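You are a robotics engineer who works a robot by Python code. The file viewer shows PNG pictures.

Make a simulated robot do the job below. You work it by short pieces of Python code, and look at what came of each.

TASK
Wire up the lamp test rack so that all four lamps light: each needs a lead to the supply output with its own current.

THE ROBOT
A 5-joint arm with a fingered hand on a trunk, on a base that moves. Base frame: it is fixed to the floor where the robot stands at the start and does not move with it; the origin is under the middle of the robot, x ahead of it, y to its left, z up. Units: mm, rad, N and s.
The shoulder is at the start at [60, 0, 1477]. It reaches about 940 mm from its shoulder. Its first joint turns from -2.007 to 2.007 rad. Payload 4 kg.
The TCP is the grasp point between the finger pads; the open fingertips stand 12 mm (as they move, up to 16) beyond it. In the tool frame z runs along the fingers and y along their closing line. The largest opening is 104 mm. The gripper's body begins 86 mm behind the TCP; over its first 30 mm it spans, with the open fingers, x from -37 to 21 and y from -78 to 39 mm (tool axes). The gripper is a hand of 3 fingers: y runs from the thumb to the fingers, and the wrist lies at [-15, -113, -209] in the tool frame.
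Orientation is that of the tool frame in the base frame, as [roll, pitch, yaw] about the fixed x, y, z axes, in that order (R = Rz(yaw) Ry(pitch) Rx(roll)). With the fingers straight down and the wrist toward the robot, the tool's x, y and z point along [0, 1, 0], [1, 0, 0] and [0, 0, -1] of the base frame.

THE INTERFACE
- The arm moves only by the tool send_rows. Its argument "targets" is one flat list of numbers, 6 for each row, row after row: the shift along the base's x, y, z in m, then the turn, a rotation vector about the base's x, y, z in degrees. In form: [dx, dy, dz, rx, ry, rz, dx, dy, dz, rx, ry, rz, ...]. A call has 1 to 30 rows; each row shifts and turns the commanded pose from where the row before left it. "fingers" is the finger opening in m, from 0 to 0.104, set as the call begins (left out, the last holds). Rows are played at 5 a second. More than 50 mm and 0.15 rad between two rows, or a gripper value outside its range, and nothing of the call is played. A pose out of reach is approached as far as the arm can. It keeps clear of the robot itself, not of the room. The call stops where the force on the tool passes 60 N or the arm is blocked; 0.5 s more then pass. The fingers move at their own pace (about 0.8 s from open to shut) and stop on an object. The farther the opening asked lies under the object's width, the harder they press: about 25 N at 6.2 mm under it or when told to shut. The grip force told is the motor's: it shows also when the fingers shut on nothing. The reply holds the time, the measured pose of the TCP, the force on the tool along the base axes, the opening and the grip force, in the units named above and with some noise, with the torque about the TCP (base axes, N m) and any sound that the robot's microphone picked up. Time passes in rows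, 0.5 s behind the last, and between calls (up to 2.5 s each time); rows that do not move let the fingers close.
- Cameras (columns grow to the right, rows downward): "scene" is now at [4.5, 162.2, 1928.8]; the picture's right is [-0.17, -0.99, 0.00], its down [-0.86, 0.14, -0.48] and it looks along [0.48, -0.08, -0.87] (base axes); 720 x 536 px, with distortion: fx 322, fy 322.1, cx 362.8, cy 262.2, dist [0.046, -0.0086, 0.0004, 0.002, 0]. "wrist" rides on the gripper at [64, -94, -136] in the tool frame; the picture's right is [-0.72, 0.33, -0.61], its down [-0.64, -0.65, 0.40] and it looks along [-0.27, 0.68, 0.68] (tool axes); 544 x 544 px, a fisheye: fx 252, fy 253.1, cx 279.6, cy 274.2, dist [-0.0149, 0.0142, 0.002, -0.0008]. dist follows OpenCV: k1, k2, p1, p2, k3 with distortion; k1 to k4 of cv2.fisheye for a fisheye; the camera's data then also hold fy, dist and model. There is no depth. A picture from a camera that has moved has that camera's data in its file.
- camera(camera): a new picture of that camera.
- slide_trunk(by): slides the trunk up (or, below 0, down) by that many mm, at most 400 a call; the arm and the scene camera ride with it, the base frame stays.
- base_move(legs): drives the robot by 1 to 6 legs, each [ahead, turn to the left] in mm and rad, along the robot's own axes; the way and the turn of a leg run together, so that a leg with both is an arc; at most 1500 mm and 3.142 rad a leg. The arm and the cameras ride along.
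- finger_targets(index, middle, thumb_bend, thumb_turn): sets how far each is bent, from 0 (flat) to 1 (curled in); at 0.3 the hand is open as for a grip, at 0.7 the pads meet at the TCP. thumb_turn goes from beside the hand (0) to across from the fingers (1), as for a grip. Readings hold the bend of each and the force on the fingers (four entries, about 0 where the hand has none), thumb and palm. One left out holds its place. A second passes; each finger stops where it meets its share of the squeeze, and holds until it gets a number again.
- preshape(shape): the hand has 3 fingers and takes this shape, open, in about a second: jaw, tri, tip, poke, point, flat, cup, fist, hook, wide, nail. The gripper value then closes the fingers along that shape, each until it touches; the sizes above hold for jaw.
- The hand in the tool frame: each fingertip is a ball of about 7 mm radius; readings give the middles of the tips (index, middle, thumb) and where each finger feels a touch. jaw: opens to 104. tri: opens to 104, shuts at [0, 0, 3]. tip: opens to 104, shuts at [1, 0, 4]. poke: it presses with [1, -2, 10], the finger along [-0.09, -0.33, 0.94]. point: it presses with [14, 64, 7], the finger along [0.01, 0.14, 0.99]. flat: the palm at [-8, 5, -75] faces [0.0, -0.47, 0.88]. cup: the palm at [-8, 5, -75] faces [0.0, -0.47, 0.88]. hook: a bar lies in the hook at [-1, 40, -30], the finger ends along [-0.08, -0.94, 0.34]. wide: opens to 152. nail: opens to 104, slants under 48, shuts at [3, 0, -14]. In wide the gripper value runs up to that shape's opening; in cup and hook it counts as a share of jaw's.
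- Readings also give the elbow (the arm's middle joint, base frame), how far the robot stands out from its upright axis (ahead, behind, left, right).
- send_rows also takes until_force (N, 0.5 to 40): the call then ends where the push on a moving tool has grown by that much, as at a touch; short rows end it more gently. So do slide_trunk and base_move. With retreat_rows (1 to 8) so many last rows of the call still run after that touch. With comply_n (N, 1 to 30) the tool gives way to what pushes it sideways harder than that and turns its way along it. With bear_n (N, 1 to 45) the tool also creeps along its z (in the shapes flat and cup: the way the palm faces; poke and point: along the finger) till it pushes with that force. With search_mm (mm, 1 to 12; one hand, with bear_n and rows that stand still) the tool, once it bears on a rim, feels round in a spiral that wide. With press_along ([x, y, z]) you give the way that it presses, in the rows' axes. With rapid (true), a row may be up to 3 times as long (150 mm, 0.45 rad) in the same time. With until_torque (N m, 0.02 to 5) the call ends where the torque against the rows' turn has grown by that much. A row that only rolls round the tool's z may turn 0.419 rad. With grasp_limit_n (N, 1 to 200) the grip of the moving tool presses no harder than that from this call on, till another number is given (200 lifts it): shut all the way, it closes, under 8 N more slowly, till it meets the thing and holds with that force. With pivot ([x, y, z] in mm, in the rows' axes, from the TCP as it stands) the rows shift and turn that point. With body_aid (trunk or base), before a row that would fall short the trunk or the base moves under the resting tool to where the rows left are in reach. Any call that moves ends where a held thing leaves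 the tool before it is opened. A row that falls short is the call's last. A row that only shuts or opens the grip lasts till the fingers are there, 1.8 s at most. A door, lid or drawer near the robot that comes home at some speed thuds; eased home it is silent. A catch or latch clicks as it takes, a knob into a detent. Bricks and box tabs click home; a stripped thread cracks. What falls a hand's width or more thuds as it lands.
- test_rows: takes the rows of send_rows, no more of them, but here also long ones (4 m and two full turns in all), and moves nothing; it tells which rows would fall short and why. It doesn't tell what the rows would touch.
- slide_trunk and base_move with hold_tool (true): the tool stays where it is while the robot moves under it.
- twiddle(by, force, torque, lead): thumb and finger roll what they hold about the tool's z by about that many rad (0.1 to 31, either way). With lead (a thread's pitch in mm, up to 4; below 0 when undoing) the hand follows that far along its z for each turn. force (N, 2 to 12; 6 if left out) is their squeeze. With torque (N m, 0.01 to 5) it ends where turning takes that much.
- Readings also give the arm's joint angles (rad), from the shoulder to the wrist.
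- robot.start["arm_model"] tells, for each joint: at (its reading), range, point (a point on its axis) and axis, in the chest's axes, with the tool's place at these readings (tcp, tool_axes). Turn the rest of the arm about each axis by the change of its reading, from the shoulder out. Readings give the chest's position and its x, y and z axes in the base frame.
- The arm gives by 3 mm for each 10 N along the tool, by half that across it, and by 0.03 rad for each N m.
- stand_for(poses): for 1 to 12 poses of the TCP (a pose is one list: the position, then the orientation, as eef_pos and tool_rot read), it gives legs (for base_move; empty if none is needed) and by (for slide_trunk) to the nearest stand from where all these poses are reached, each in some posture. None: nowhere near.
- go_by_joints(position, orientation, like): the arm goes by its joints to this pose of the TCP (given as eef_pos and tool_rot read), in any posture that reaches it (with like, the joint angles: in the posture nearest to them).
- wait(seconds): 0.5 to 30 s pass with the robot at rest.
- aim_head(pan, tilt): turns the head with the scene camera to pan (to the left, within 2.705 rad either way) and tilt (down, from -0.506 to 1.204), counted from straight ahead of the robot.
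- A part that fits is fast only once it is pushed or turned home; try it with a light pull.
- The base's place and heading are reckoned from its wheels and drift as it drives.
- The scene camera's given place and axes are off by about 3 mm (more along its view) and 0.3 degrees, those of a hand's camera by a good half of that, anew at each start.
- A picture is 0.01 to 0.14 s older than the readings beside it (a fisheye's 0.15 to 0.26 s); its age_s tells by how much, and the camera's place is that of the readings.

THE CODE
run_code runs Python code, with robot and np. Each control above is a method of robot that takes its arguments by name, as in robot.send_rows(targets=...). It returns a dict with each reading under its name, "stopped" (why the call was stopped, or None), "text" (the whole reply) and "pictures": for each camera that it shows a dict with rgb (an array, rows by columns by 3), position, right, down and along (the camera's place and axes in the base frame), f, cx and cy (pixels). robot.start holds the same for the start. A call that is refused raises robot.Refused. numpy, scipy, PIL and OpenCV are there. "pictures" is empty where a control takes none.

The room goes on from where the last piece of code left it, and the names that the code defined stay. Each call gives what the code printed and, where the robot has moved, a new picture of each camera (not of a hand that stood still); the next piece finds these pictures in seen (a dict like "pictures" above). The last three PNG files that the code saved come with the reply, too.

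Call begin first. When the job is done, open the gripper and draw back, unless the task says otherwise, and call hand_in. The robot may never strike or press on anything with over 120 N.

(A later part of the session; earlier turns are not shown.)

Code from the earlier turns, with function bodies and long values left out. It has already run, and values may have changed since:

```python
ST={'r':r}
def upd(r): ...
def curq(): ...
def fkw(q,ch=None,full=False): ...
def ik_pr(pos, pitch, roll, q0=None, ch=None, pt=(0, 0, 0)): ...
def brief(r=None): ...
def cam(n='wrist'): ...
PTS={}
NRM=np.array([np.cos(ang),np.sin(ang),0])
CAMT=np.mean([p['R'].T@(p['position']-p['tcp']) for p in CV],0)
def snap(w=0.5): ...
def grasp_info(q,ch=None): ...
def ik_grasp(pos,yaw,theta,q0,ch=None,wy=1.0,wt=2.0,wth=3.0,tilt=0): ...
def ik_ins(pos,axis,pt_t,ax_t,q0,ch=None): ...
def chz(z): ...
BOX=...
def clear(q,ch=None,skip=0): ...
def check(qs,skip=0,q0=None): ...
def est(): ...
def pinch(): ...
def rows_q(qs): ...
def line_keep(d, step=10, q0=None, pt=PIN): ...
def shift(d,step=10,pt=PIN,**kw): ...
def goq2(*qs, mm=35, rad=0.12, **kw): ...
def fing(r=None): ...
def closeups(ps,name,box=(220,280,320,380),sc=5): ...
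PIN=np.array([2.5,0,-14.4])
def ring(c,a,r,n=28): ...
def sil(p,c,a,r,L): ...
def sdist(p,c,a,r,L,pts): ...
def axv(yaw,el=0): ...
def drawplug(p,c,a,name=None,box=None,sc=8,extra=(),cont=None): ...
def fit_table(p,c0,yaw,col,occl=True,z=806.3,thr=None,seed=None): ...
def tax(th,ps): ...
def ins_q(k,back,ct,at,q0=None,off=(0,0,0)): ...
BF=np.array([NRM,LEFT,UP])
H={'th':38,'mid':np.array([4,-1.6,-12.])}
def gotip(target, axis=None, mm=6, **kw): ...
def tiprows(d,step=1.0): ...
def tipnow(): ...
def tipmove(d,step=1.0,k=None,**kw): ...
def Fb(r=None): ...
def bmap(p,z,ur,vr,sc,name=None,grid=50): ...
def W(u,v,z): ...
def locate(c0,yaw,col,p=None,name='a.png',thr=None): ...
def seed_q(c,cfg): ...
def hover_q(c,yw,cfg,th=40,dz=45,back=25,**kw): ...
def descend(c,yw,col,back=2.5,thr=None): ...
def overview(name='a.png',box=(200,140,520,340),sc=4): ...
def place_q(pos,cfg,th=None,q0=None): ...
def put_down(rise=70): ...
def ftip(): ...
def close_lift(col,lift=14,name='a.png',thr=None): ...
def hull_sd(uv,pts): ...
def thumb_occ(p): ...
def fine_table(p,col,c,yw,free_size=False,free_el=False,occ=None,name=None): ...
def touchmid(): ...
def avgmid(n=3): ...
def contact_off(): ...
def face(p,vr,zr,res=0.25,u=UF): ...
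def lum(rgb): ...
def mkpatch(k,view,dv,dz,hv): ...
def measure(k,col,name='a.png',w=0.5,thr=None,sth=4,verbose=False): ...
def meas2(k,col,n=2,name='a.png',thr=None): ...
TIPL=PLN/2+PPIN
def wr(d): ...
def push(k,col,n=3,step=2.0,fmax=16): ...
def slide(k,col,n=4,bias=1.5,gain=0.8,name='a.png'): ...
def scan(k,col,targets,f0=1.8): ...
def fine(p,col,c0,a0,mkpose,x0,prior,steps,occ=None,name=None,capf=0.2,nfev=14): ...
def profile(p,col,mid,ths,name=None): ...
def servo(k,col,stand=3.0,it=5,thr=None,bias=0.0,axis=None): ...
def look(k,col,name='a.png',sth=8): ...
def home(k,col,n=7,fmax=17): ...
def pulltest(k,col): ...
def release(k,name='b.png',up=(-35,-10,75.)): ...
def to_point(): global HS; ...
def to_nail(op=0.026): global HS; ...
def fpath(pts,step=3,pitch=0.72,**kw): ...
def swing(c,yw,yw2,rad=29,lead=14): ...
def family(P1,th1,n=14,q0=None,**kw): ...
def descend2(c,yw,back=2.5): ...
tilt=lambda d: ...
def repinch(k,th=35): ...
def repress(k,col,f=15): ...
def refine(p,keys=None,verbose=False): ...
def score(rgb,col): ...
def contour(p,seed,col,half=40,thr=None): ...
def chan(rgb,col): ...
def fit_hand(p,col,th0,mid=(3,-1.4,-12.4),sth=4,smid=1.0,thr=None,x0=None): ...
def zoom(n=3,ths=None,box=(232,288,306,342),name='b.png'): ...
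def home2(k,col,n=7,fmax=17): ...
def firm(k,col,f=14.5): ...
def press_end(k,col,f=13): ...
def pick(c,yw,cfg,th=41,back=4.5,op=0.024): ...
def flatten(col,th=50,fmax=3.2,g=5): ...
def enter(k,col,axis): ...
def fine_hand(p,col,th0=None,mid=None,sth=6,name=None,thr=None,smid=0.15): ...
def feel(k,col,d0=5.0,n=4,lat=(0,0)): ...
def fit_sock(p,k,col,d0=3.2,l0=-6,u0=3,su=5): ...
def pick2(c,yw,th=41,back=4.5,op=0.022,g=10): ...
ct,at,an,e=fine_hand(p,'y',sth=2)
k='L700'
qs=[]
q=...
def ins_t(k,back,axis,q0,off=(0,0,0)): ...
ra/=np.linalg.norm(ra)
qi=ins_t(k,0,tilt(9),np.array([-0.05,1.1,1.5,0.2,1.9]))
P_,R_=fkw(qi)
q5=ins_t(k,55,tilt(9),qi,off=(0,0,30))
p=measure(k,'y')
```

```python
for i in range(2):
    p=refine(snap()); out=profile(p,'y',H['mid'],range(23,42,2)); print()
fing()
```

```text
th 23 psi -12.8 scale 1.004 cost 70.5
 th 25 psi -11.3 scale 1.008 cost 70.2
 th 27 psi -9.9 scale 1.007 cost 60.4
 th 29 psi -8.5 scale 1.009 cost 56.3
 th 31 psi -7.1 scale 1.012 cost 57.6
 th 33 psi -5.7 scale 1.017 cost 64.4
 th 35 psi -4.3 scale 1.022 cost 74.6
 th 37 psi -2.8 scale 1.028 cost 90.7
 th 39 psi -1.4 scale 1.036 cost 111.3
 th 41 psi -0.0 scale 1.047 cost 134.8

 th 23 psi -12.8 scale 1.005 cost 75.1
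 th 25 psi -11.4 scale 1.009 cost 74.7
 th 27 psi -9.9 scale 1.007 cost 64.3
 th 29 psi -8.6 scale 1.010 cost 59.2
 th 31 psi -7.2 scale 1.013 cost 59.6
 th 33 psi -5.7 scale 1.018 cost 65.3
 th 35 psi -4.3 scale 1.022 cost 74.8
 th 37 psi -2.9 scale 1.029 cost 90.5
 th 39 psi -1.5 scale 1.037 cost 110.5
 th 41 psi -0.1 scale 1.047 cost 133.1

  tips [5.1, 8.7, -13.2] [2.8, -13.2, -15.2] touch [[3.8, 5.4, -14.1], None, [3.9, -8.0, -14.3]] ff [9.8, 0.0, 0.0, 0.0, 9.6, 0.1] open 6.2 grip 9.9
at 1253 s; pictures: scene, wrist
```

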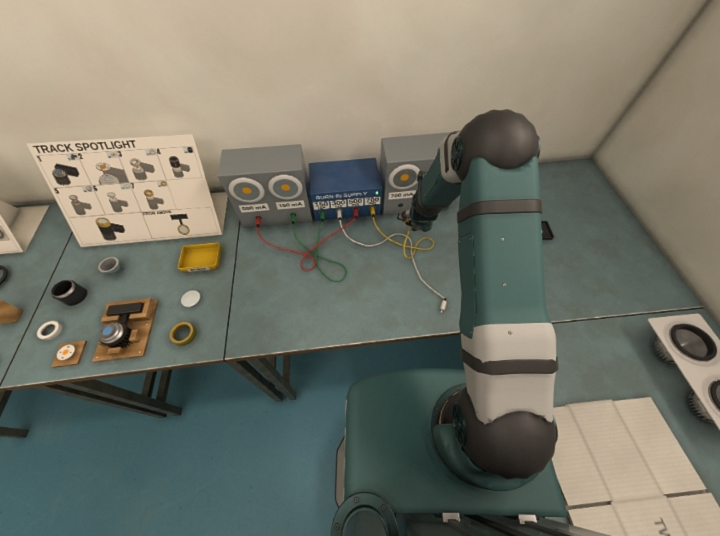

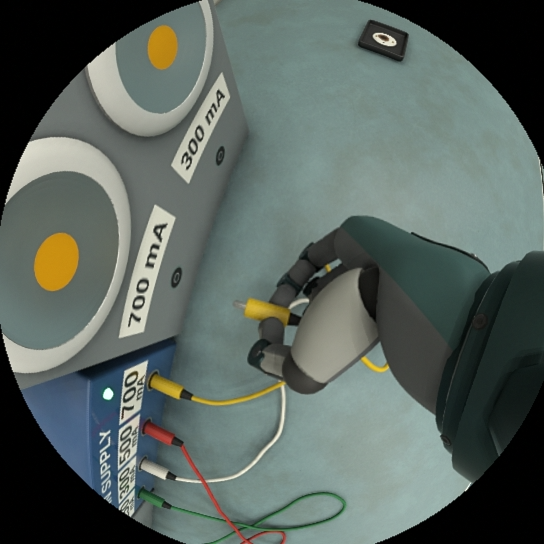

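```python
H['th']=31; H['lock']=31
p=measure(k,'y')
for t in (0,2,4,6,8):
    q=ins_t(k,0,tilt(t),curq()); P_,R_=fkw(q); c_=P_+R_@CAMT
    print(t,q.round(3),'cam-face',round((PTS[k]-c_)@NRM,1),'camz',round(c_[2]),clear(q,skip=2))
print('model cam-face now',(PTS[k]-(fkw(curq())[0]+fkw(curq())[1]@CAMT))@NRM)
print(BOX)
```

```text
hand [  8.137  -2.686 -11.077] [30.809 -7.287] 63.6 | tip-sock [-57.516   1.426  26.305] | sockdet [0. 0. 0.] 0.95 | axis L,U [1.885 1.701] | cam-face 90.6
0 [-0.049  1.055  1.469  0.28   1.942] cam-face 26.7 camz 1008 ((np.float64(20.50338538667006), '3'), (np.float64(-1.163904755103772), '16'))
2 [-0.049  1.052  1.497  0.221  1.944] cam-face 32.4 camz 1007 ((np.float64(19.201246219574614), '3'), (np.float64(4.5392360690597116), '16'))
4 [-0.049  1.05   1.522  0.163  1.946] cam-face 38.0 camz 1006 ((np.float64(17.832620805925103), '2'), (np.float64(9.25604605269632), '5'))
6 [-0.05   1.05   1.546  0.104  1.948] cam-face 43.6 camz 1004 ((np.float64(16.184679747014457), '2'), (np.float64(9.942497405272093), '5'))
8 [-0.05   1.051  1.568  0.046  1.951] cam-face 49.2 camz 1003 ((np.float64(14.552422381080078), '2'), (np.float64(10.593228046620197), '5'))
model cam-face now 89.3506788383582
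[((730, 880), (258, 482), (800, 1027)), ((736, 880), (30, 254), (800, 930)), ((730, 880), (-200, 26), (800, 1027)), ((640, 900), (500, 900), (800, 1060)), ((480, 600), (510, 660), (800, 840))]
at 1254 s; pictures: scene, wrist, a.png
```

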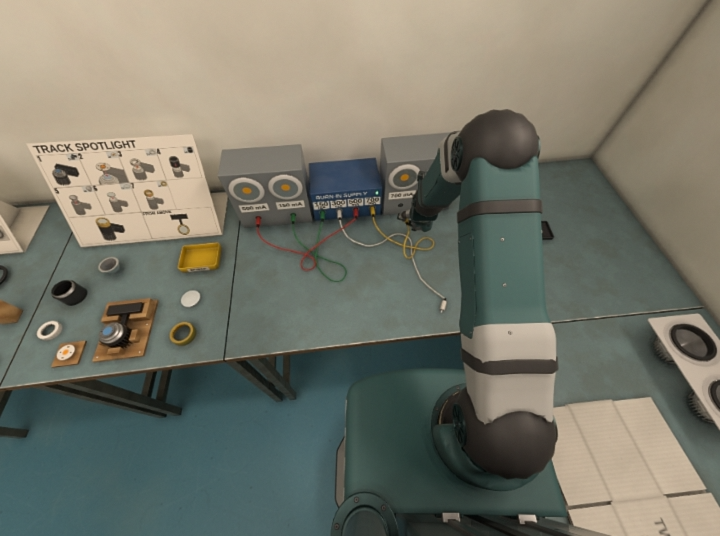

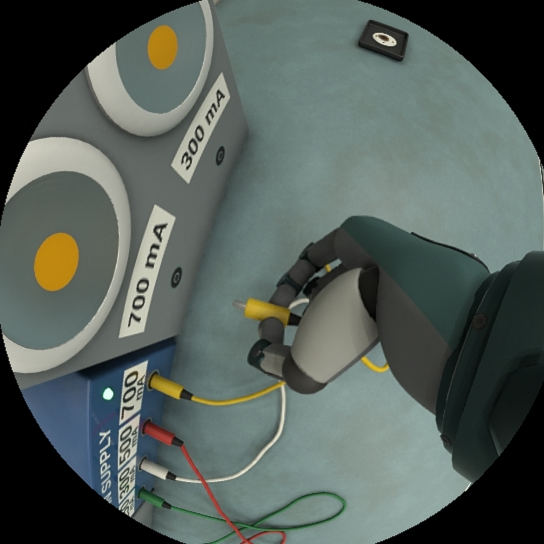

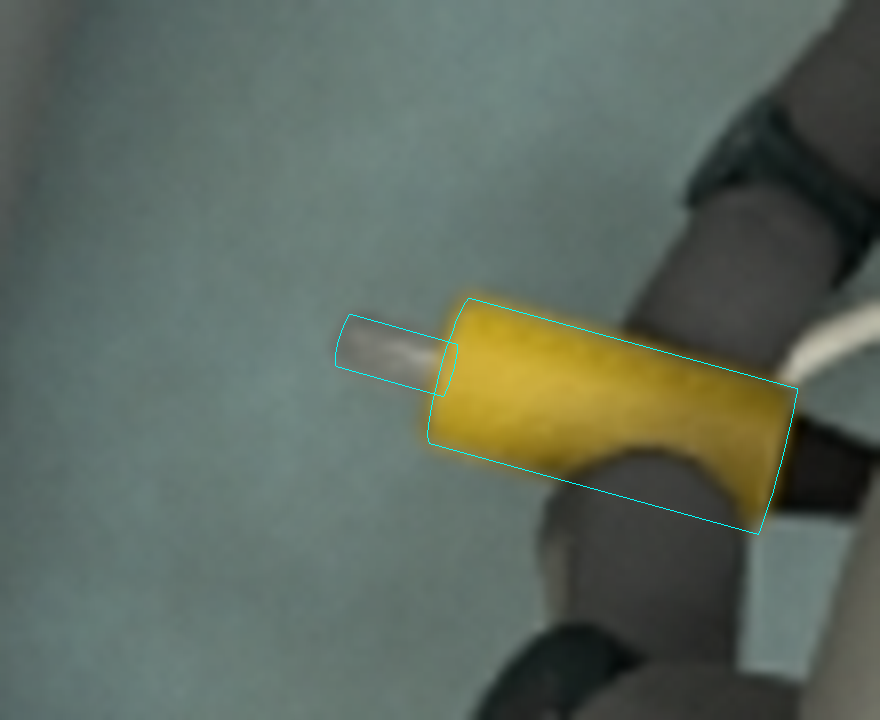

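```python
r=gotip(H['sock']-NRM*15,axis=tilt(4),mm=8,until_force=5); brief()
print(avgmid())
p=measure(k,'y'); out=profile(p,'y',H['mid'],range(25,38,2))
```

```text
clear [(18, '2'), (25, '5')]
t 1256.2 pos [696.5, 55.0, 832.4] q [-0.042  1.021  1.587  0.133  1.944] F [0.3, -0.5, 0.3] open 6.1 grip 10.5  
[  3.083  -1.883 -14.65 ]
hand [  8.077  -2.689 -11.368] [30.742 -3.834] 43.53 | tip-sock [-14.439  -3.191   0.385] | sockdet [-0. -0.  0.] 0.93 | axis L,U [-2.985  1.331] | cam-face 53.3
 th 25 psi -7.9 scale 1.010 cost 52.5
 th 27 psi -6.5 scale 1.010 cost 43.9
 th 29 psi -5.1 scale 1.013 cost 41.0
 th 31 psi -3.7 scale 1.017 cost 43.3
 th 33 psi -2.2 scale 1.021 cost 49.6
 th 35 psi -0.8 scale 1.026 cost 62.2
 th 37 psi 0.6 scale 1.034 cost 77.6
at 1258 s; pictures: scene, wrist, a.png
```

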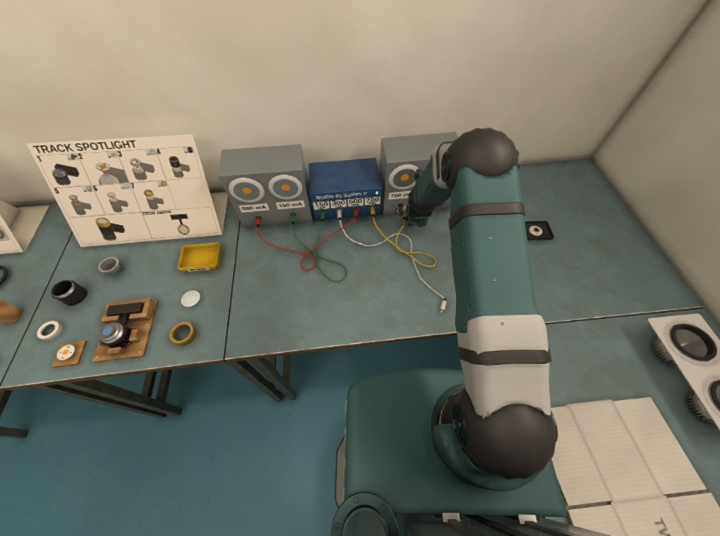

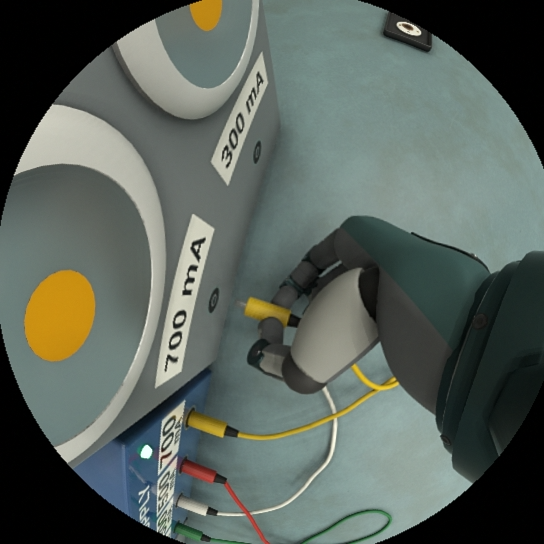

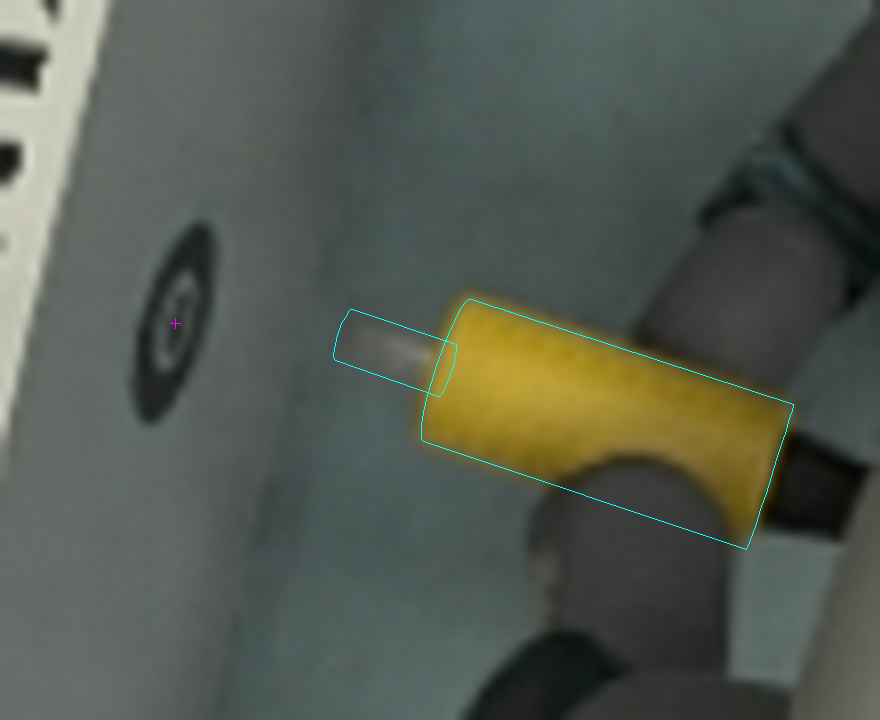

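```python
H['th']=30.5; H['lock']=30.5
ok=servo(k,'y',stand=3.0,axis=tilt(3.5)); print(ok); fing(); print(Fb())
```

```text
hand [  8.111  -2.716 -11.394] [30.364 -4.1  ] 41.91 | tip-sock [-14.427  -3.221   0.616] | sockdet [0. 0. 0.] 0.93 | axis L,U [-3.037  1.792] | cam-face 53.4
hand [  8.118  -2.73  -11.378] [30.359 -4.097] 39.36 | tip-sock [-14.41  -3.2    0.62] | sockdet [0. 0. 0.] 0.93 | axis L,U [-3.044  1.793] | cam-face 53.3
   w -3.12 ray -0.98 ang 3.3 scale 1.016
clear [(18, '3'), (15, '5')]
hand [  8.095  -2.724 -11.396] [30.323 -3.988] 47.41 | tip-sock [-1.671  0.743 -0.236] | sockdet [0. 0. 0.] 0.88 | axis L,U [-0.248  3.485] | cam-face 44.4
hand [  8.092  -2.725 -11.394] [30.32  -3.954] 48.78 | tip-sock [-1.686  0.735 -0.229] | sockdet [-0. -0.  0.] 0.88 | axis L,U [-0.276  3.465] | cam-face 44.5
   w 0.71 ray 0.31 ang 0.1 scale 1.015
clear [(19, '3'), (13, '5')]
hand [  8.104  -2.729 -11.39 ] [30.324 -4.083] 50.36 | tip-sock [-3.203  0.27  -0.464] | sockdet [ 0.007 -0.248 -0.024] 0.92 | axis L,U [-0.191  3.58 ] | cam-face 46.1
hand [  8.101  -2.715 -11.39 ] [30.344 -3.951] 52.32 | tip-sock [-3.199  0.238 -0.529] | sockdet [ 0.007 -0.248 -0.024] 0.92 | axis L,U [-0.278  3.481] | cam-face 46.1
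   w 0.20 ray 0.52 ang 0.1 scale 1.012
aligned
True
  tips [2.7, 9.3, -13.8] [2.8, -13.2, -15.2] touch [[2.7, 5.8, -14.6], None, [2.1, -7.9, -15.3]] ff [10.5, 0.0, 0.0, 0.1, 10.4, 0.0] open 6.1 grip 9.8
[ 0.21   0.237 -0.08 ]
at 1263 s; pictures: scene, wrist, a.png
```

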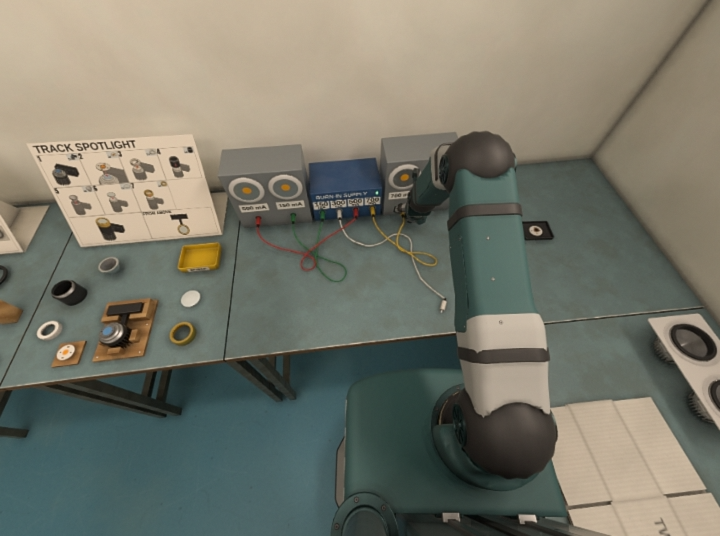

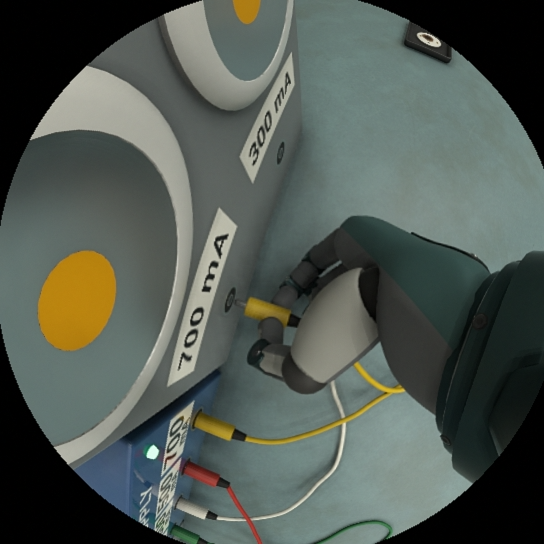

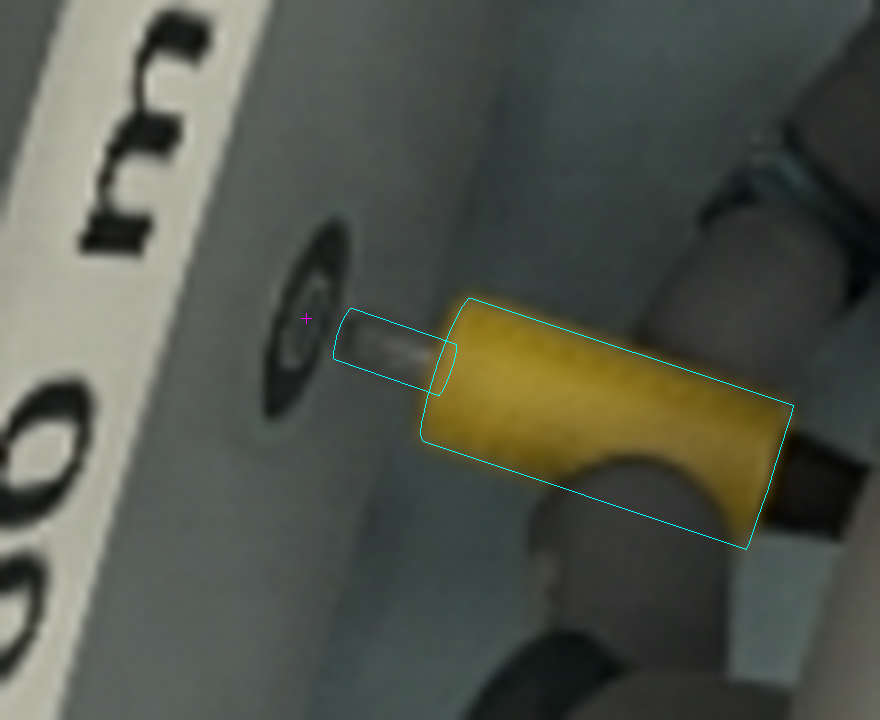

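```python
ps=[]
print(feel(k,'y',d0=5.0,n=3,lat=(-0.2,0.4)))
```

```text
moved; F(N,L,U) [-1.553  0.489 -0.5  ] tip [-0.114 -0.955  0.053] open 6.5 grip 9.9  []
  look: tip [ 0.1   -0.097  0.505] ctr [-22.68   -0.021  -0.92 ] axis [-0.2  3.6] hand [  7.9  -2.8 -11.4] [30.3 -4.1] F [-0.997  0.503  0.08 ] cam 42.7
  tips [2.7, 9.3, -13.8] [2.8, -13.2, -15.2] touch [[3.1, 5.1, -14.5], None, [2.4, -7.6, -15.9]] ff [10.2, 0.0, 0.1, 0.0, 10.6, 0.0] open 6.5 grip 10.0
moved; F(N,L,U) [-3.908  0.167 -0.6  ] tip [ 1.616 -1.164  1.369] open 5.9 grip 18.0  []
  look: tip [ 1.326 -0.125  1.295] ctr [-21.426  -0.533  -0.482] axis [1.  4.5] hand [  8.   -2.3 -11.8] [30.5 -5.6] F [-2.293 -0.057 -0.94 ] cam 41.1
  tips [5.0, 9.4, -14.5] [3.3, -12.0, -14.6] touch [[4.5, 4.7, -13.2], None, [4.6, -7.7, -14.1]] ff [19.7, 0.0, 0.0, 0.0, 18.9, 0.0] open 6.0 grip 21.9
moved; F(N,L,U) [-3.189  0.283  0.1  ] tip [ 1.596 -1.33   1.314] open 6.1 grip 21.7  []
  look: tip [ 1.557 -0.042  0.993] ctr [-21.2    -0.412  -0.735] axis [0.9 4.3] hand [  7.7  -2.4 -11.9] [30.5 -5.4] F [-3.384  0.084 -0.14 ] cam 40.7
  tips [4.2, 9.1, -13.9] [3.3, -12.0, -14.6] touch [[4.1, 4.7, -13.9], None, [3.3, -8.2, -13.6]] ff [20.1, 0.1, 0.0, 0.0, 20.2, 0.1] open 6.1 grip 21.7
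blocked
at 1269 s; pictures: scene, wrist, a.png
```

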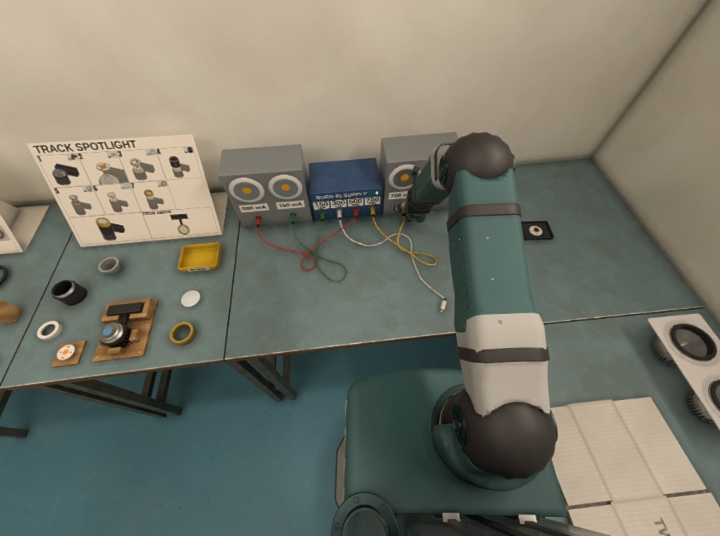

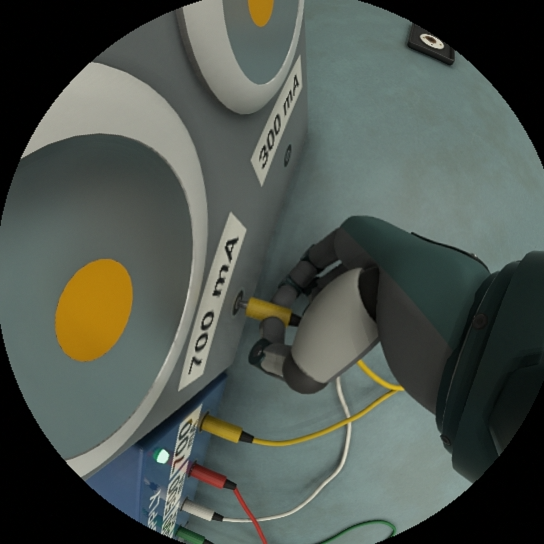

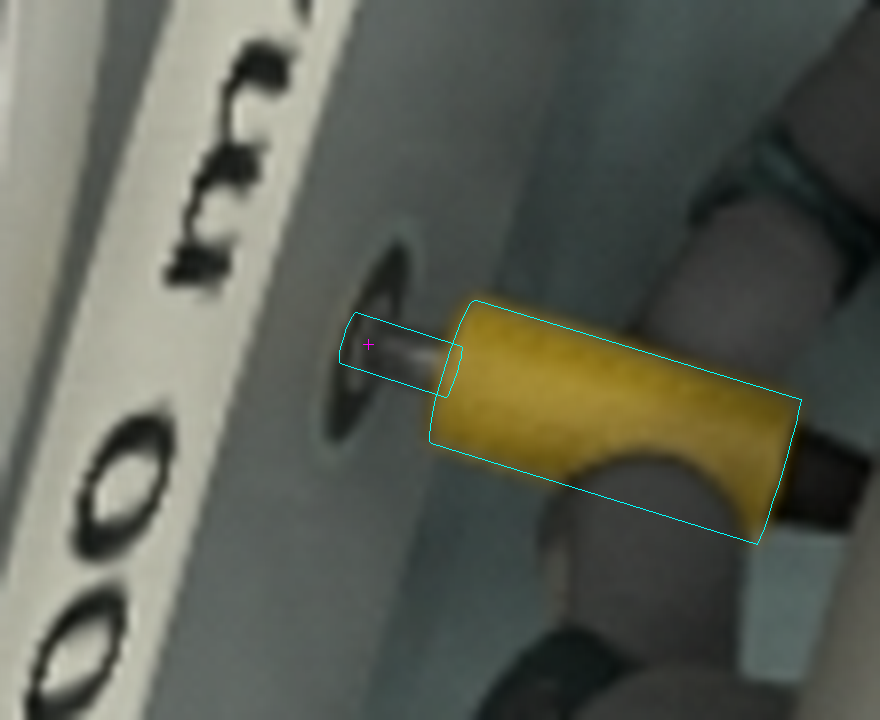

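```python
for i in range(2):
    F=Fb(); tipmove([1.3,np.clip(F[1]*0.3,-0.5,0.5),np.clip(F[2]*0.3,-0.5,0.5)],0.45); look(k,'y'); fing()
```

```text
moved; F(N,L,U) [-4.341 -0.083 -0.4  ] tip [ 2.614 -0.695  0.635] open 6.1 grip 21.6  []
  look: tip [ 2.012 -0.17   1.004] ctr [-20.742  -0.562  -0.754] axis [1.  4.4] hand [  7.5  -2.5 -11.9] [30.4 -5.6] F [-3.836  0.934 -0.24 ] cam 40.0
  tips [4.2, 9.1, -13.9] [1.3, -12.2, -15.0] touch [[4.0, 5.2, -13.4], None, [4.5, -7.7, -14.5]] ff [20.2, 0.0, 0.0, 0.0, 20.5, 0.1] open 6.1 grip 22.0
moved; F(N,L,U) [-4.873 -0.321 -0.8  ] tip [ 3.026 -0.722  0.705] open 6.1 grip 21.8  []
  look: tip [ 2.327 -0.135  0.64 ] ctr [-20.43   -0.483  -1.087] axis [0.9 4.3] hand [  7.4  -2.5 -12.1] [30.5 -5.4] F [-5.378  0.505  0.21 ] cam 39.5
  tips [4.2, 9.1, -13.9] [1.3, -12.2, -15.0] touch [[4.1, 5.8, -14.3], None, [3.4, -8.1, -13.3]] ff [20.3, 0.0, 0.1, 0.1, 20.6, 0.0] open 6.1 grip 22.2
at 1271 s; pictures: scene, wrist, a.png
```

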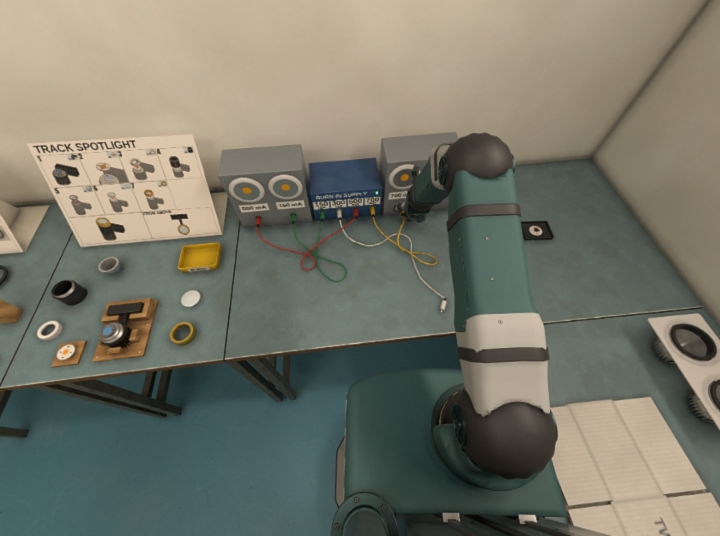

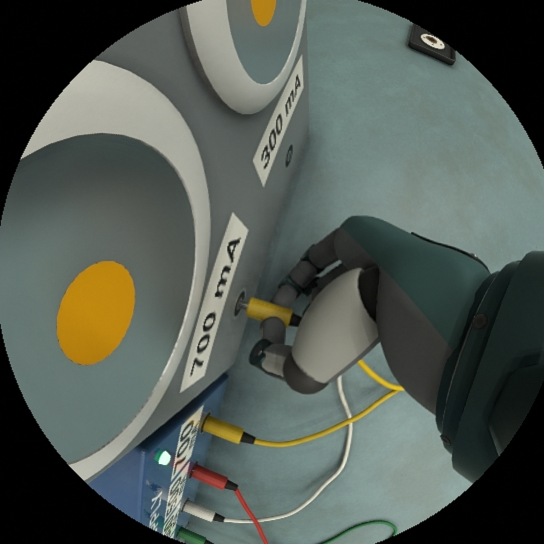

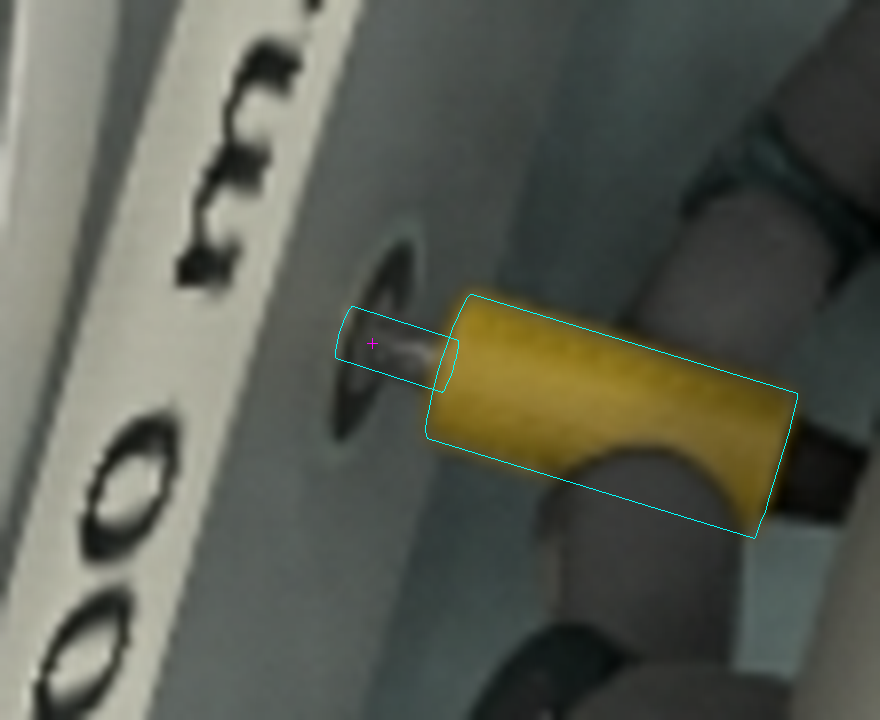

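```python
print(home2(k,'y')); fing()
```

```text
moved; F(N,L,U) [-6.95   0.835  0.2  ] tip [ 5.324 -0.635 -0.501] open 6.4 grip 22.3  []
  look: tip [ 3.44  -0.023  0.246] ctr [-19.342  -0.112  -1.158] axis [0.2 3.5] hand [  7.4  -2.2 -12.1] [30.6 -4.3] F [-6.801  1.744  0.34 ] cam 38.4
moved; F(N,L,U) [-10.433   0.347  -0.4  ] tip [6.235 0.989 0.81 ] open 6.7 grip 22.4  []
  look: tip [4.711 0.009 0.866] ctr [-18.075  -0.012  -0.465] axis [0.1 3.3] hand [  7.2  -2.  -12.4] [30.6 -4.2] F [-10.803   0.704  -1.02 ] cam 36.5
moved; F(N,L,U) [-9.13   0.291 -0.1  ] tip [9.301 0.127 0.35 ] open 6.7 grip 21.7  ['heard: snap']
  look: tip [ 7.671 -0.026  0.876] ctr [-15.109  -0.061  -0.555] axis [0.1 3.6] hand [  7.2  -2.1 -12.3] [30.5 -4.4] F [-8.948  1.055 -0.54 ] cam 33.7
['heard: snap']
  tips [4.2, 9.1, -13.9] [3.2, -12.6, -16.1] touch [[3.0, 5.1, -15.8], None, [3.8, -8.3, -13.3]] ff [21.0, 0.1, 0.1, 0.1, 21.9, 0.0] open 6.7 grip 22.5
at 1275 s; pictures: scene, wrist, a.png
```

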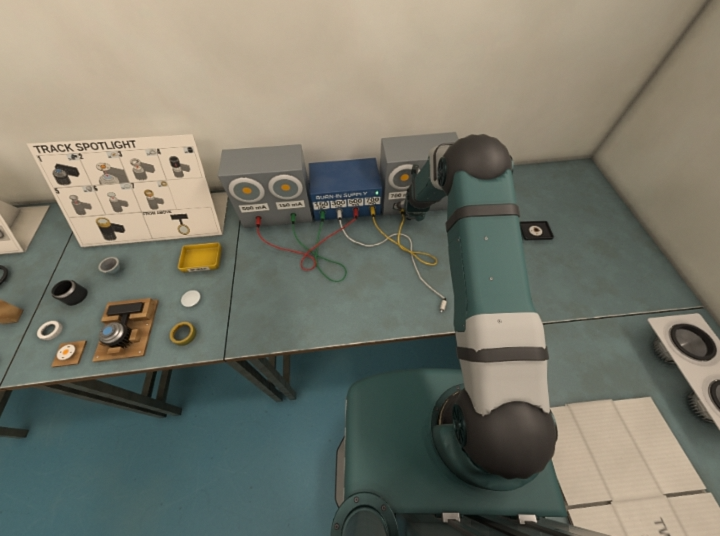

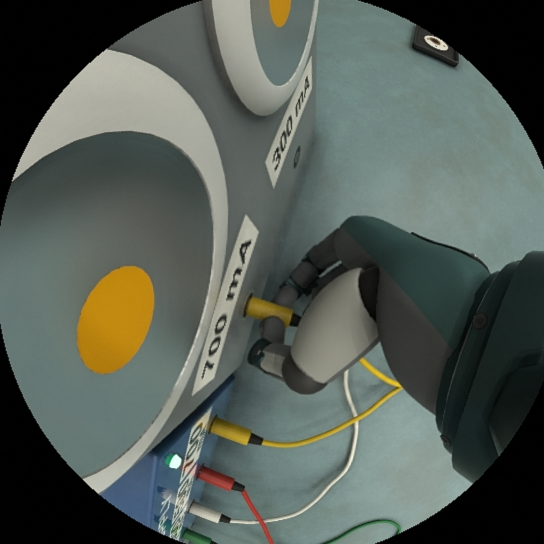

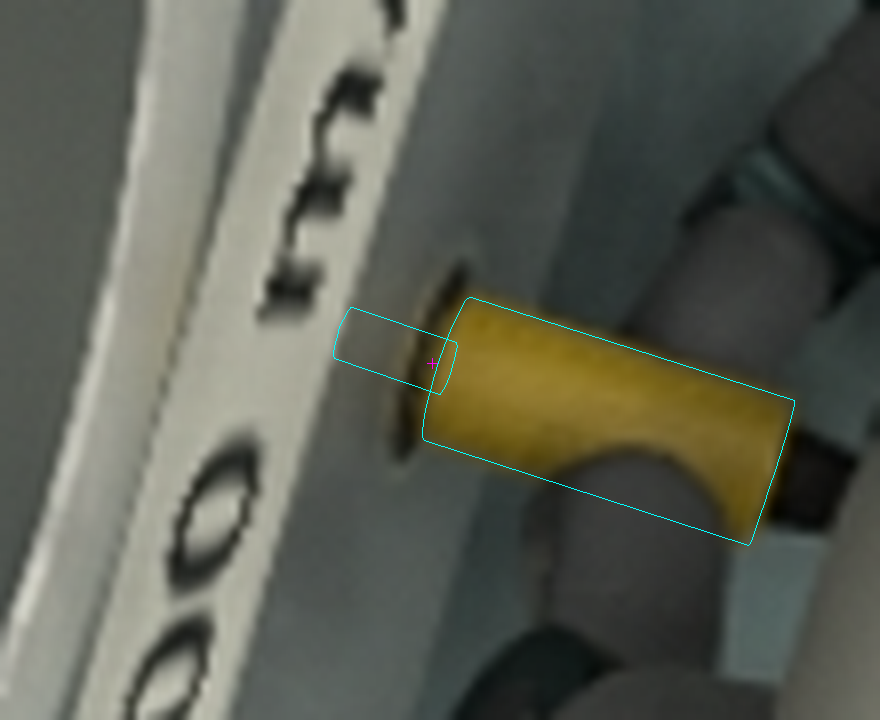

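```python
firm(k,'y',13); pulltest(k,'y'); press_end(k,'y',12); fing()
```

```text
moved; F(N,L,U) [-11.823   0.514  -0.1  ] tip [10.956  0.082  0.479] open 6.9 grip 21.6  []
  look: tip [9.14  0.067 0.732] ctr [-13.646   0.119  -0.595] axis [-0.1  3.3] hand [  7.2  -2.1 -12.3] [30.6 -4. ] F [-10.988   0.756  -0.29 ] cam 32.4
moved; F(N,L,U) [-12.518   0.598   0.8  ] tip [10.712 -0.226  0.326] open 7.0 grip 22.3  []
  look: tip [9.223 0.093 0.697] ctr [-13.559   0.097  -0.697] axis [-0.   3.5] hand [  7.1  -2.1 -12.4] [30.5 -4.2] F [-12.711   1.427   1.72 ] cam 32.3
moved; F(N,L,U) [-14.853   1.281   1.9  ] tip [11.26  -0.049 -0.44 ] open 7.3 grip 21.8  []
  look: tip [9.233 0.07  0.775] ctr [-13.546  -0.025  -0.674] axis [0.2 3.6] hand [  6.8  -2.  -12.6] [30.6 -4.5] F [-15.27   2.51   1.58] cam 32.0
pull [ 4.232 -0.065  1.17 ]
  look: tip [8.954 0.001 0.982] ctr [-13.843   0.304  -0.11 ] axis [-0.8  2.7] hand [  9.   -2.3 -11.1] [30.5 -3.1] F [ 4.804 -0.003  0.88 ] cam 34.6
rest [-1.946  0.314 -0.95 ]
  look: tip [9.203 0.046 1.62 ] ctr [-13.572  -0.133   0.118] axis [0.4 3.8] hand [  7.   -2.1 -12.5] [30.6 -4.9] F [-12.72   -0.667  -0.32 ] cam 31.9
  look: tip [9.22  0.022 1.8  ] ctr [-13.57    0.094   0.528] axis [-0.2  3.2] hand [  8.2  -2.5 -11.5] [30.6 -3.8] F [-0.526 -0.017  0.35 ] cam 33.7
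  tips [3.6, 9.6, -13.1] [4.1, -13.0, -14.5] touch [[3.3, 5.2, -13.8], None, [3.3, -7.9, -14.8]] ff [10.5, 0.1, 0.1, 0.0, 10.4, 0.0] open 6.1 grip 9.1
at 1306 s; pictures: scene, wrist, a.png
```

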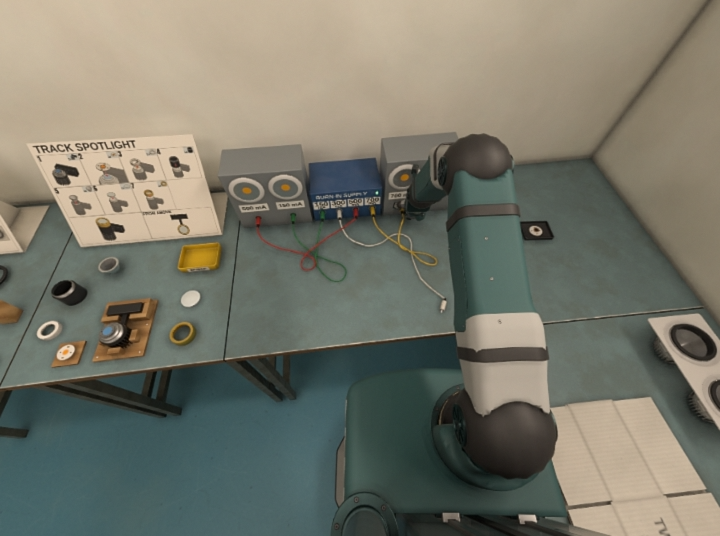

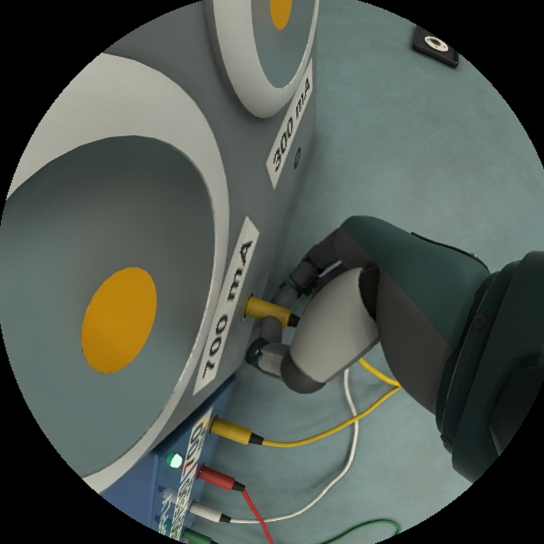

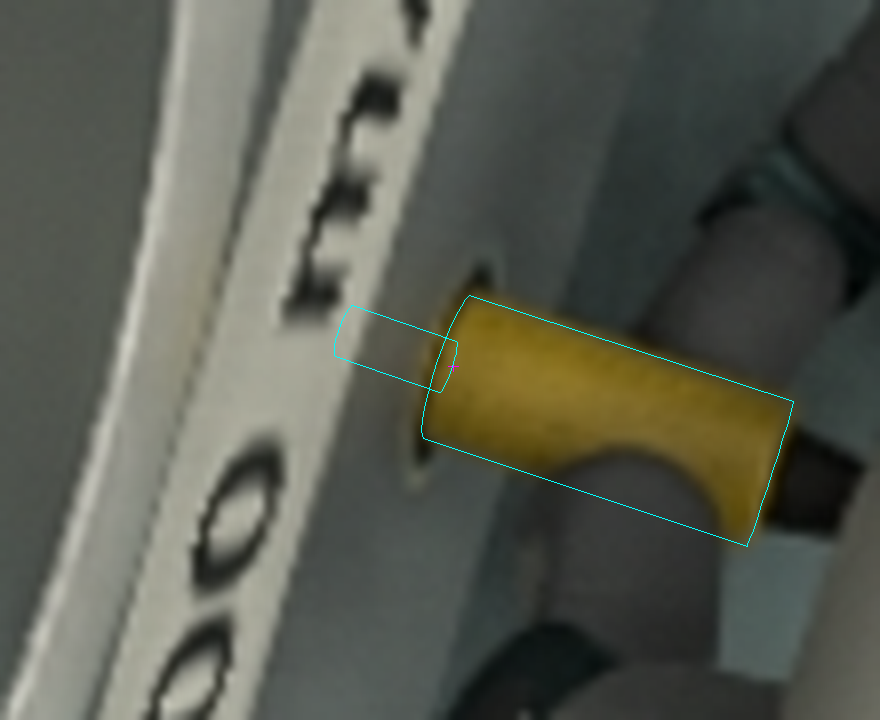

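```python
release(k,up=(-25,-5,45.)); H['lock']=None
```

```text
tips [3.5, 17.8, -13.0] [3.1, -18.5, -14.8] touch [None, [-12.5, 1.0, -24.5], None] ff [0.0, 2.2, 0.0, 0.1, 0.0, 0.0] open 21.5 grip 0.1
t 1309.6 pos [701.6, 37.4, 862.8] q [-0.012  0.955  1.621  0.129  1.864] F [-1.6, 0.6, -0.1] open 21.2 grip 0.1  
t 1312.1 pos [677.2, 29.2, 907.2] q [0.    0.81  1.752 0.143 1.854] F [0.8, 0.4, 0.0] open 21.2 grip 0.2  
at 1313 s; pictures: scene, wrist, b.png
```

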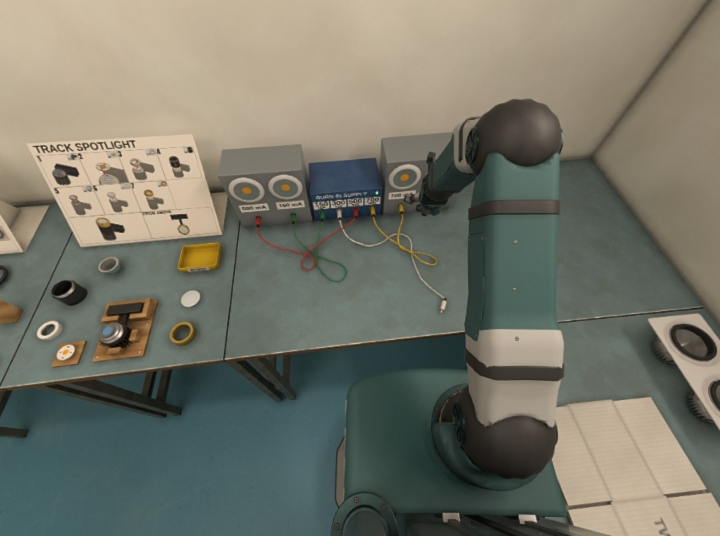

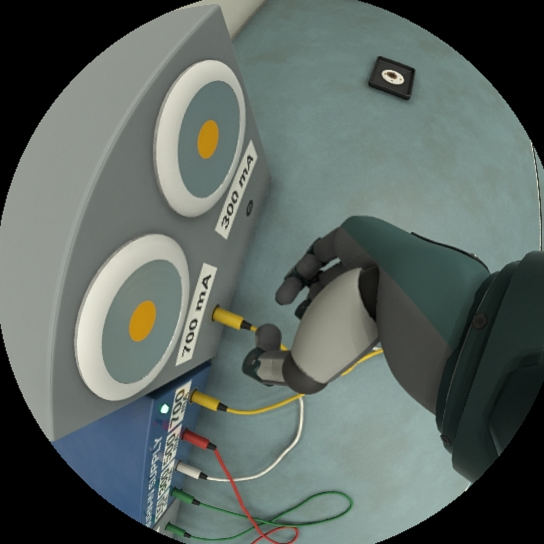

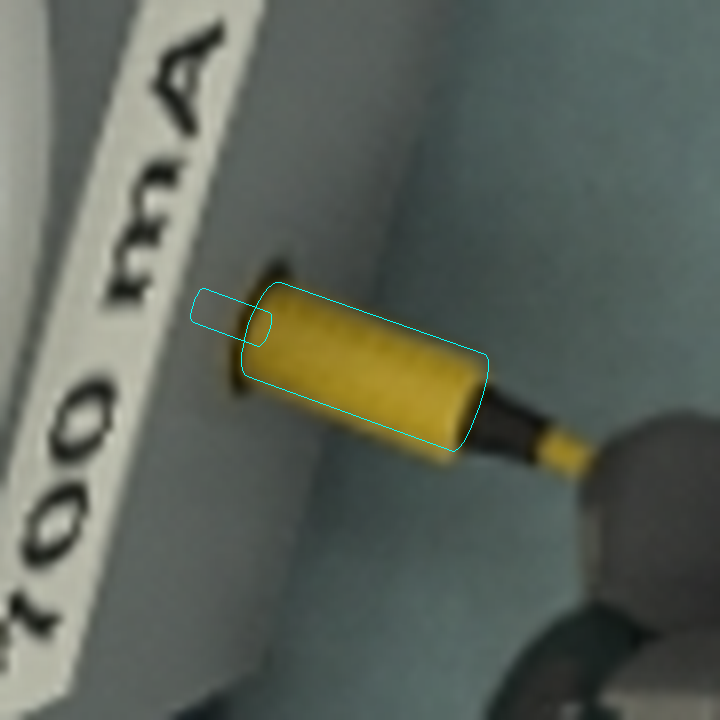

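```python
s_=cam('scene'); bmap(s_,803,(300,760),(-250,300),2,'a.png')
c0=W(383,-97,806); print(c0, np.degrees(np.arctan2(c0[1],c0[0]-60)), np.degrees(np.arctan2(NRM[1],NRM[0])))
for cfg in (1,-1):
    q=seed_q(c0,cfg)
    for th in (45,41,30,15,0,-15,-30,-43):
        q,e=ik_grasp(c0,0,th,q,wy=0,wt=6); print(cfg,th,q.round(2),round(e,2),{a:round(float(b),1) for a,b in grasp_info(q).items()},[(round(a),b) for a,b in clear(q,skip=2)])
print([ (j['range']) for j in robot.start['arm_model']['joints']] if 'joints' in robot.start['arm_model'] else robot.start['arm_model'].keys())
```

```text
[391.838 -50.609 806.   ] -8.671505178856693 6.852575229764645
1 45 [ 0.06  1.29  1.42  1.41 -2.11] 0.0 {'yaw': -136.4, 'theta': 45.0, 'ytilt': 0.0} [(-6, '5'), (104, '15')]
1 41 [ 0.06  1.25  1.47  1.34 -2.18] 0.0 {'yaw': -134.2, 'theta': 41.0, 'ytilt': 0.0} [(-6, '5'), (111, '15')]
1 30 [ 0.06  1.16  1.61  1.19 -2.38] 0.0 {'yaw': -126.9, 'theta': 30.0, 'ytilt': -0.0} [(-6, '5'), (133, '15')]
1 15 [ 0.07  1.06  1.75  1.02 -2.72] 0.0 {'yaw': -113.0, 'theta': 15.0, 'ytilt': 0.0} [(-6, '5'), (161, '15')]
1 0 [ 0.09  1.02  1.81  0.96 -2.98] 16.55 {'yaw': -102.2, 'theta': 5.5, 'ytilt': -0.2} [(-5, '5'), (174, '15')]
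1 -15 [ 0.09  1.01  1.82  0.95 -2.98] 61.46 {'yaw': -102.2, 'theta': 5.4, 'ytilt': -0.7} [(-5, '5'), (176, '15')]
1 -30 [ 0.09  1.01  1.83  0.93 -2.98] 106.37 {'yaw': -102.2, 'theta': 5.4, 'ytilt': -1.1} [(-5, '5'), (177, '15')]
1 -43 [ 0.09  1.01  1.84  0.92 -2.98] 145.29 {'yaw': -102.2, 'theta': 5.3, 'ytilt': -1.5} [(-4, '5'), (179, '15')]
-1 45 [ 0.06  1.29  1.42  1.41 -2.11] 0.0 {'yaw': -136.4, 'theta': 45.0, 'ytilt': -0.0} [(-6, '5'), (104, '15')]
-1 41 [ 0.06  1.25  1.47  1.34 -2.18] 0.0 {'yaw': -134.2, 'theta': 41.0, 'ytilt': 0.0} [(-6, '5'), (111, '15')]
-1 30 [ 0.06  1.16  1.61  1.19 -2.38] 0.0 {'yaw': -126.9, 'theta': 30.0, 'ytilt': 0.0} [(-6, '5'), (133, '15')]
-1 15 [ 0.07  1.06  1.75  1.02 -2.72] 0.0 {'yaw': -113.0, 'theta': 15.0, 'ytilt': -0.0} [(-6, '5'), (161, '15')]
-1 0 [ 0.09  1.02  1.81  0.96 -2.98] 16.55 {'yaw': -102.2, 'theta': 5.5, 'ytilt': -0.2} [(-5, '5'), (174, '15')]
-1 -15 [ 0.09  1.01  1.82  0.95 -2.98] 61.46 {'yaw': -102.2, 'theta': 5.4, 'ytilt': -0.7} [(-5, '5'), (176, '15')]
-1 -30 [ 0.09  1.01  1.83  0.93 -2.98] 106.37 {'yaw': -102.2, 'theta': 5.4, 'ytilt': -1.1} [(-5, '5'), (177, '15')]
-1 -43 [ 0.09  1.01  1.84  0.92 -2.98] 145.29 {'yaw': -102.2, 'theta': 5.3, 'ytilt': -1.5} [(-4, '5'), (179, '15')]
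dict_keys(['at', 'range', 'point', 'axis', 'slides', 'tcp', 'tool_axes'])
at 1313 s; pictures: a.png
```

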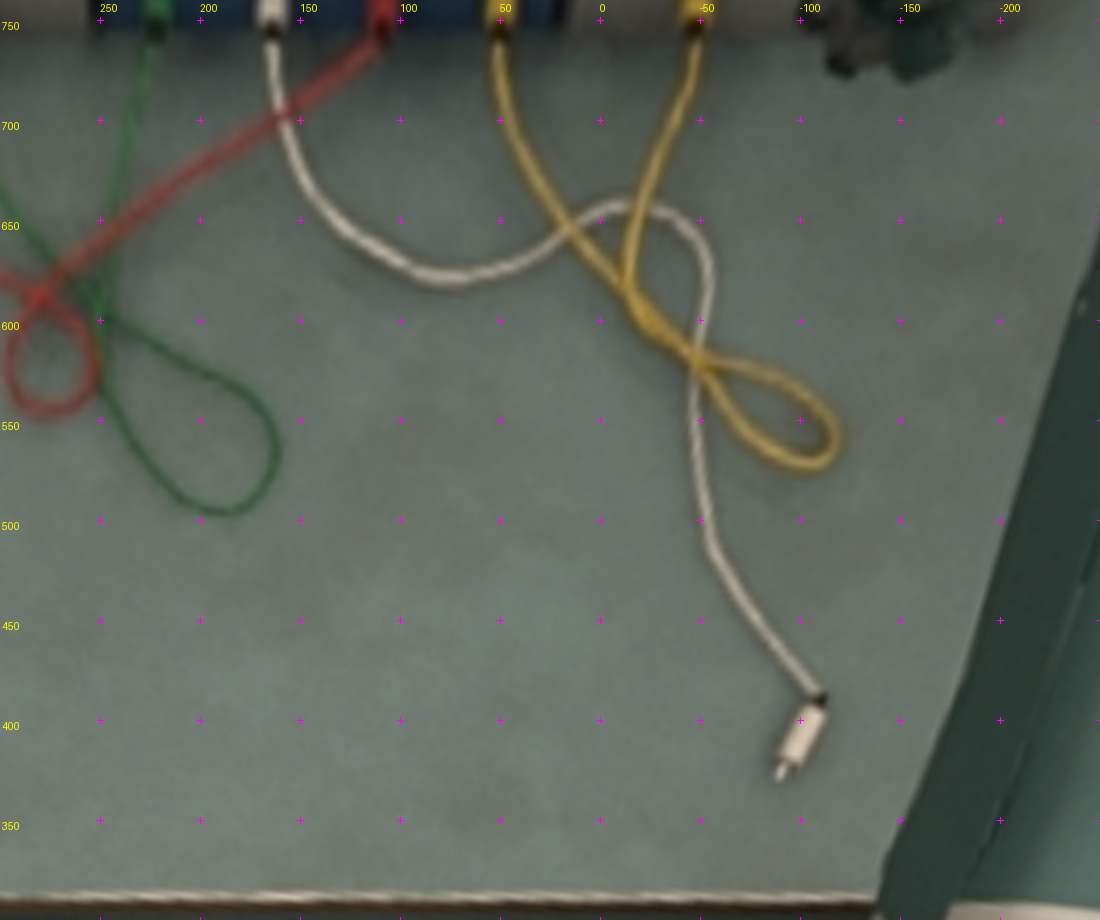

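```python
c0=W(392,-101,806)
print(curq(),np.pi-curq()[1:4].sum(),pinch())
q1,e=ik_pr(W(560,-85,960),0.35,1.7,curq(),pt=PIN); q2,e2=ik_pr(W(460,-95,960),0.0,0.0,q1,pt=PIN); q3,e3=ik_pr(W(415,-100,930),-0.6,-1.8,q2,pt=PIN)
q4=hover_q(c0,-134,-1,th=41,dz=50,back=25,wth=8)
print(q1,q2,q3,e,e2,e3); print(check([q1,q2,q3,q4]))
print(PIN)
```

```text
[-0.002  0.81   1.752  0.143  1.854] 0.43659265358979304 [673.023  20.958 917.252]
grasp q [ 0.01   1.164  1.449  1.452 -2.175] {'yaw': -131.6, 'theta': 41.0, 'ytilt': -0.0}
[0.082 0.527 2.101 0.164 1.7  ] [0.139 0.527 2.006 0.609 0.   ] [ 0.054  0.822  1.731  1.189 -1.8  ] 3.6138385332227306e-13 1.8542306677744433e-13 3.5957316188818553e-12
clear bench 44 (5) rack 46 (5)
44.391757091926706
[  2.5   0.  -14.4]
at 1313 s; pictures: none, as the robot has not moved
```

```python
r=goq2(q1,q2,q3,q4,mm=30,rad=0.11); brief()
upd(robot.send_rows(targets=[0]*12,fingers=0.045)); upd(robot.finger_targets(middle=1.0)); fing(); print(ST['r']['fingertips'],ST['r']['bend'])
p=snap(); c,yw=locate(c0,163,'w',p,'a.png',thr=0.42); print(pinch())
```

```text
t 1322.3 pos [409.9, -42.4, 843.1] q [ 0.016  1.161  1.459  1.445 -2.178] F [0.2, 0.2, 0.1] open 21.2 grip 0.1  
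  tips [0.5, 29.5, -13.0] [0.9, -29.4, -15.0] touch None ff [0.0, 0.1, 0.0, 0.0, 0.1, 0.1] open 44.2 grip 0.0
[[0.5, 29.5, -13.0], [-8.6, -7.4, -56.5], [0.9, -29.4, -15.0]] [0.62, 1.0, 0.4, 1.0]
plug [394.598 -49.112 806.3  ] bench [385.919 -95.843 806.3  ] yaw 158.8
[415.519 -37.179 856.168]
at 1325 s; pictures: scene, wrist, a.png
```

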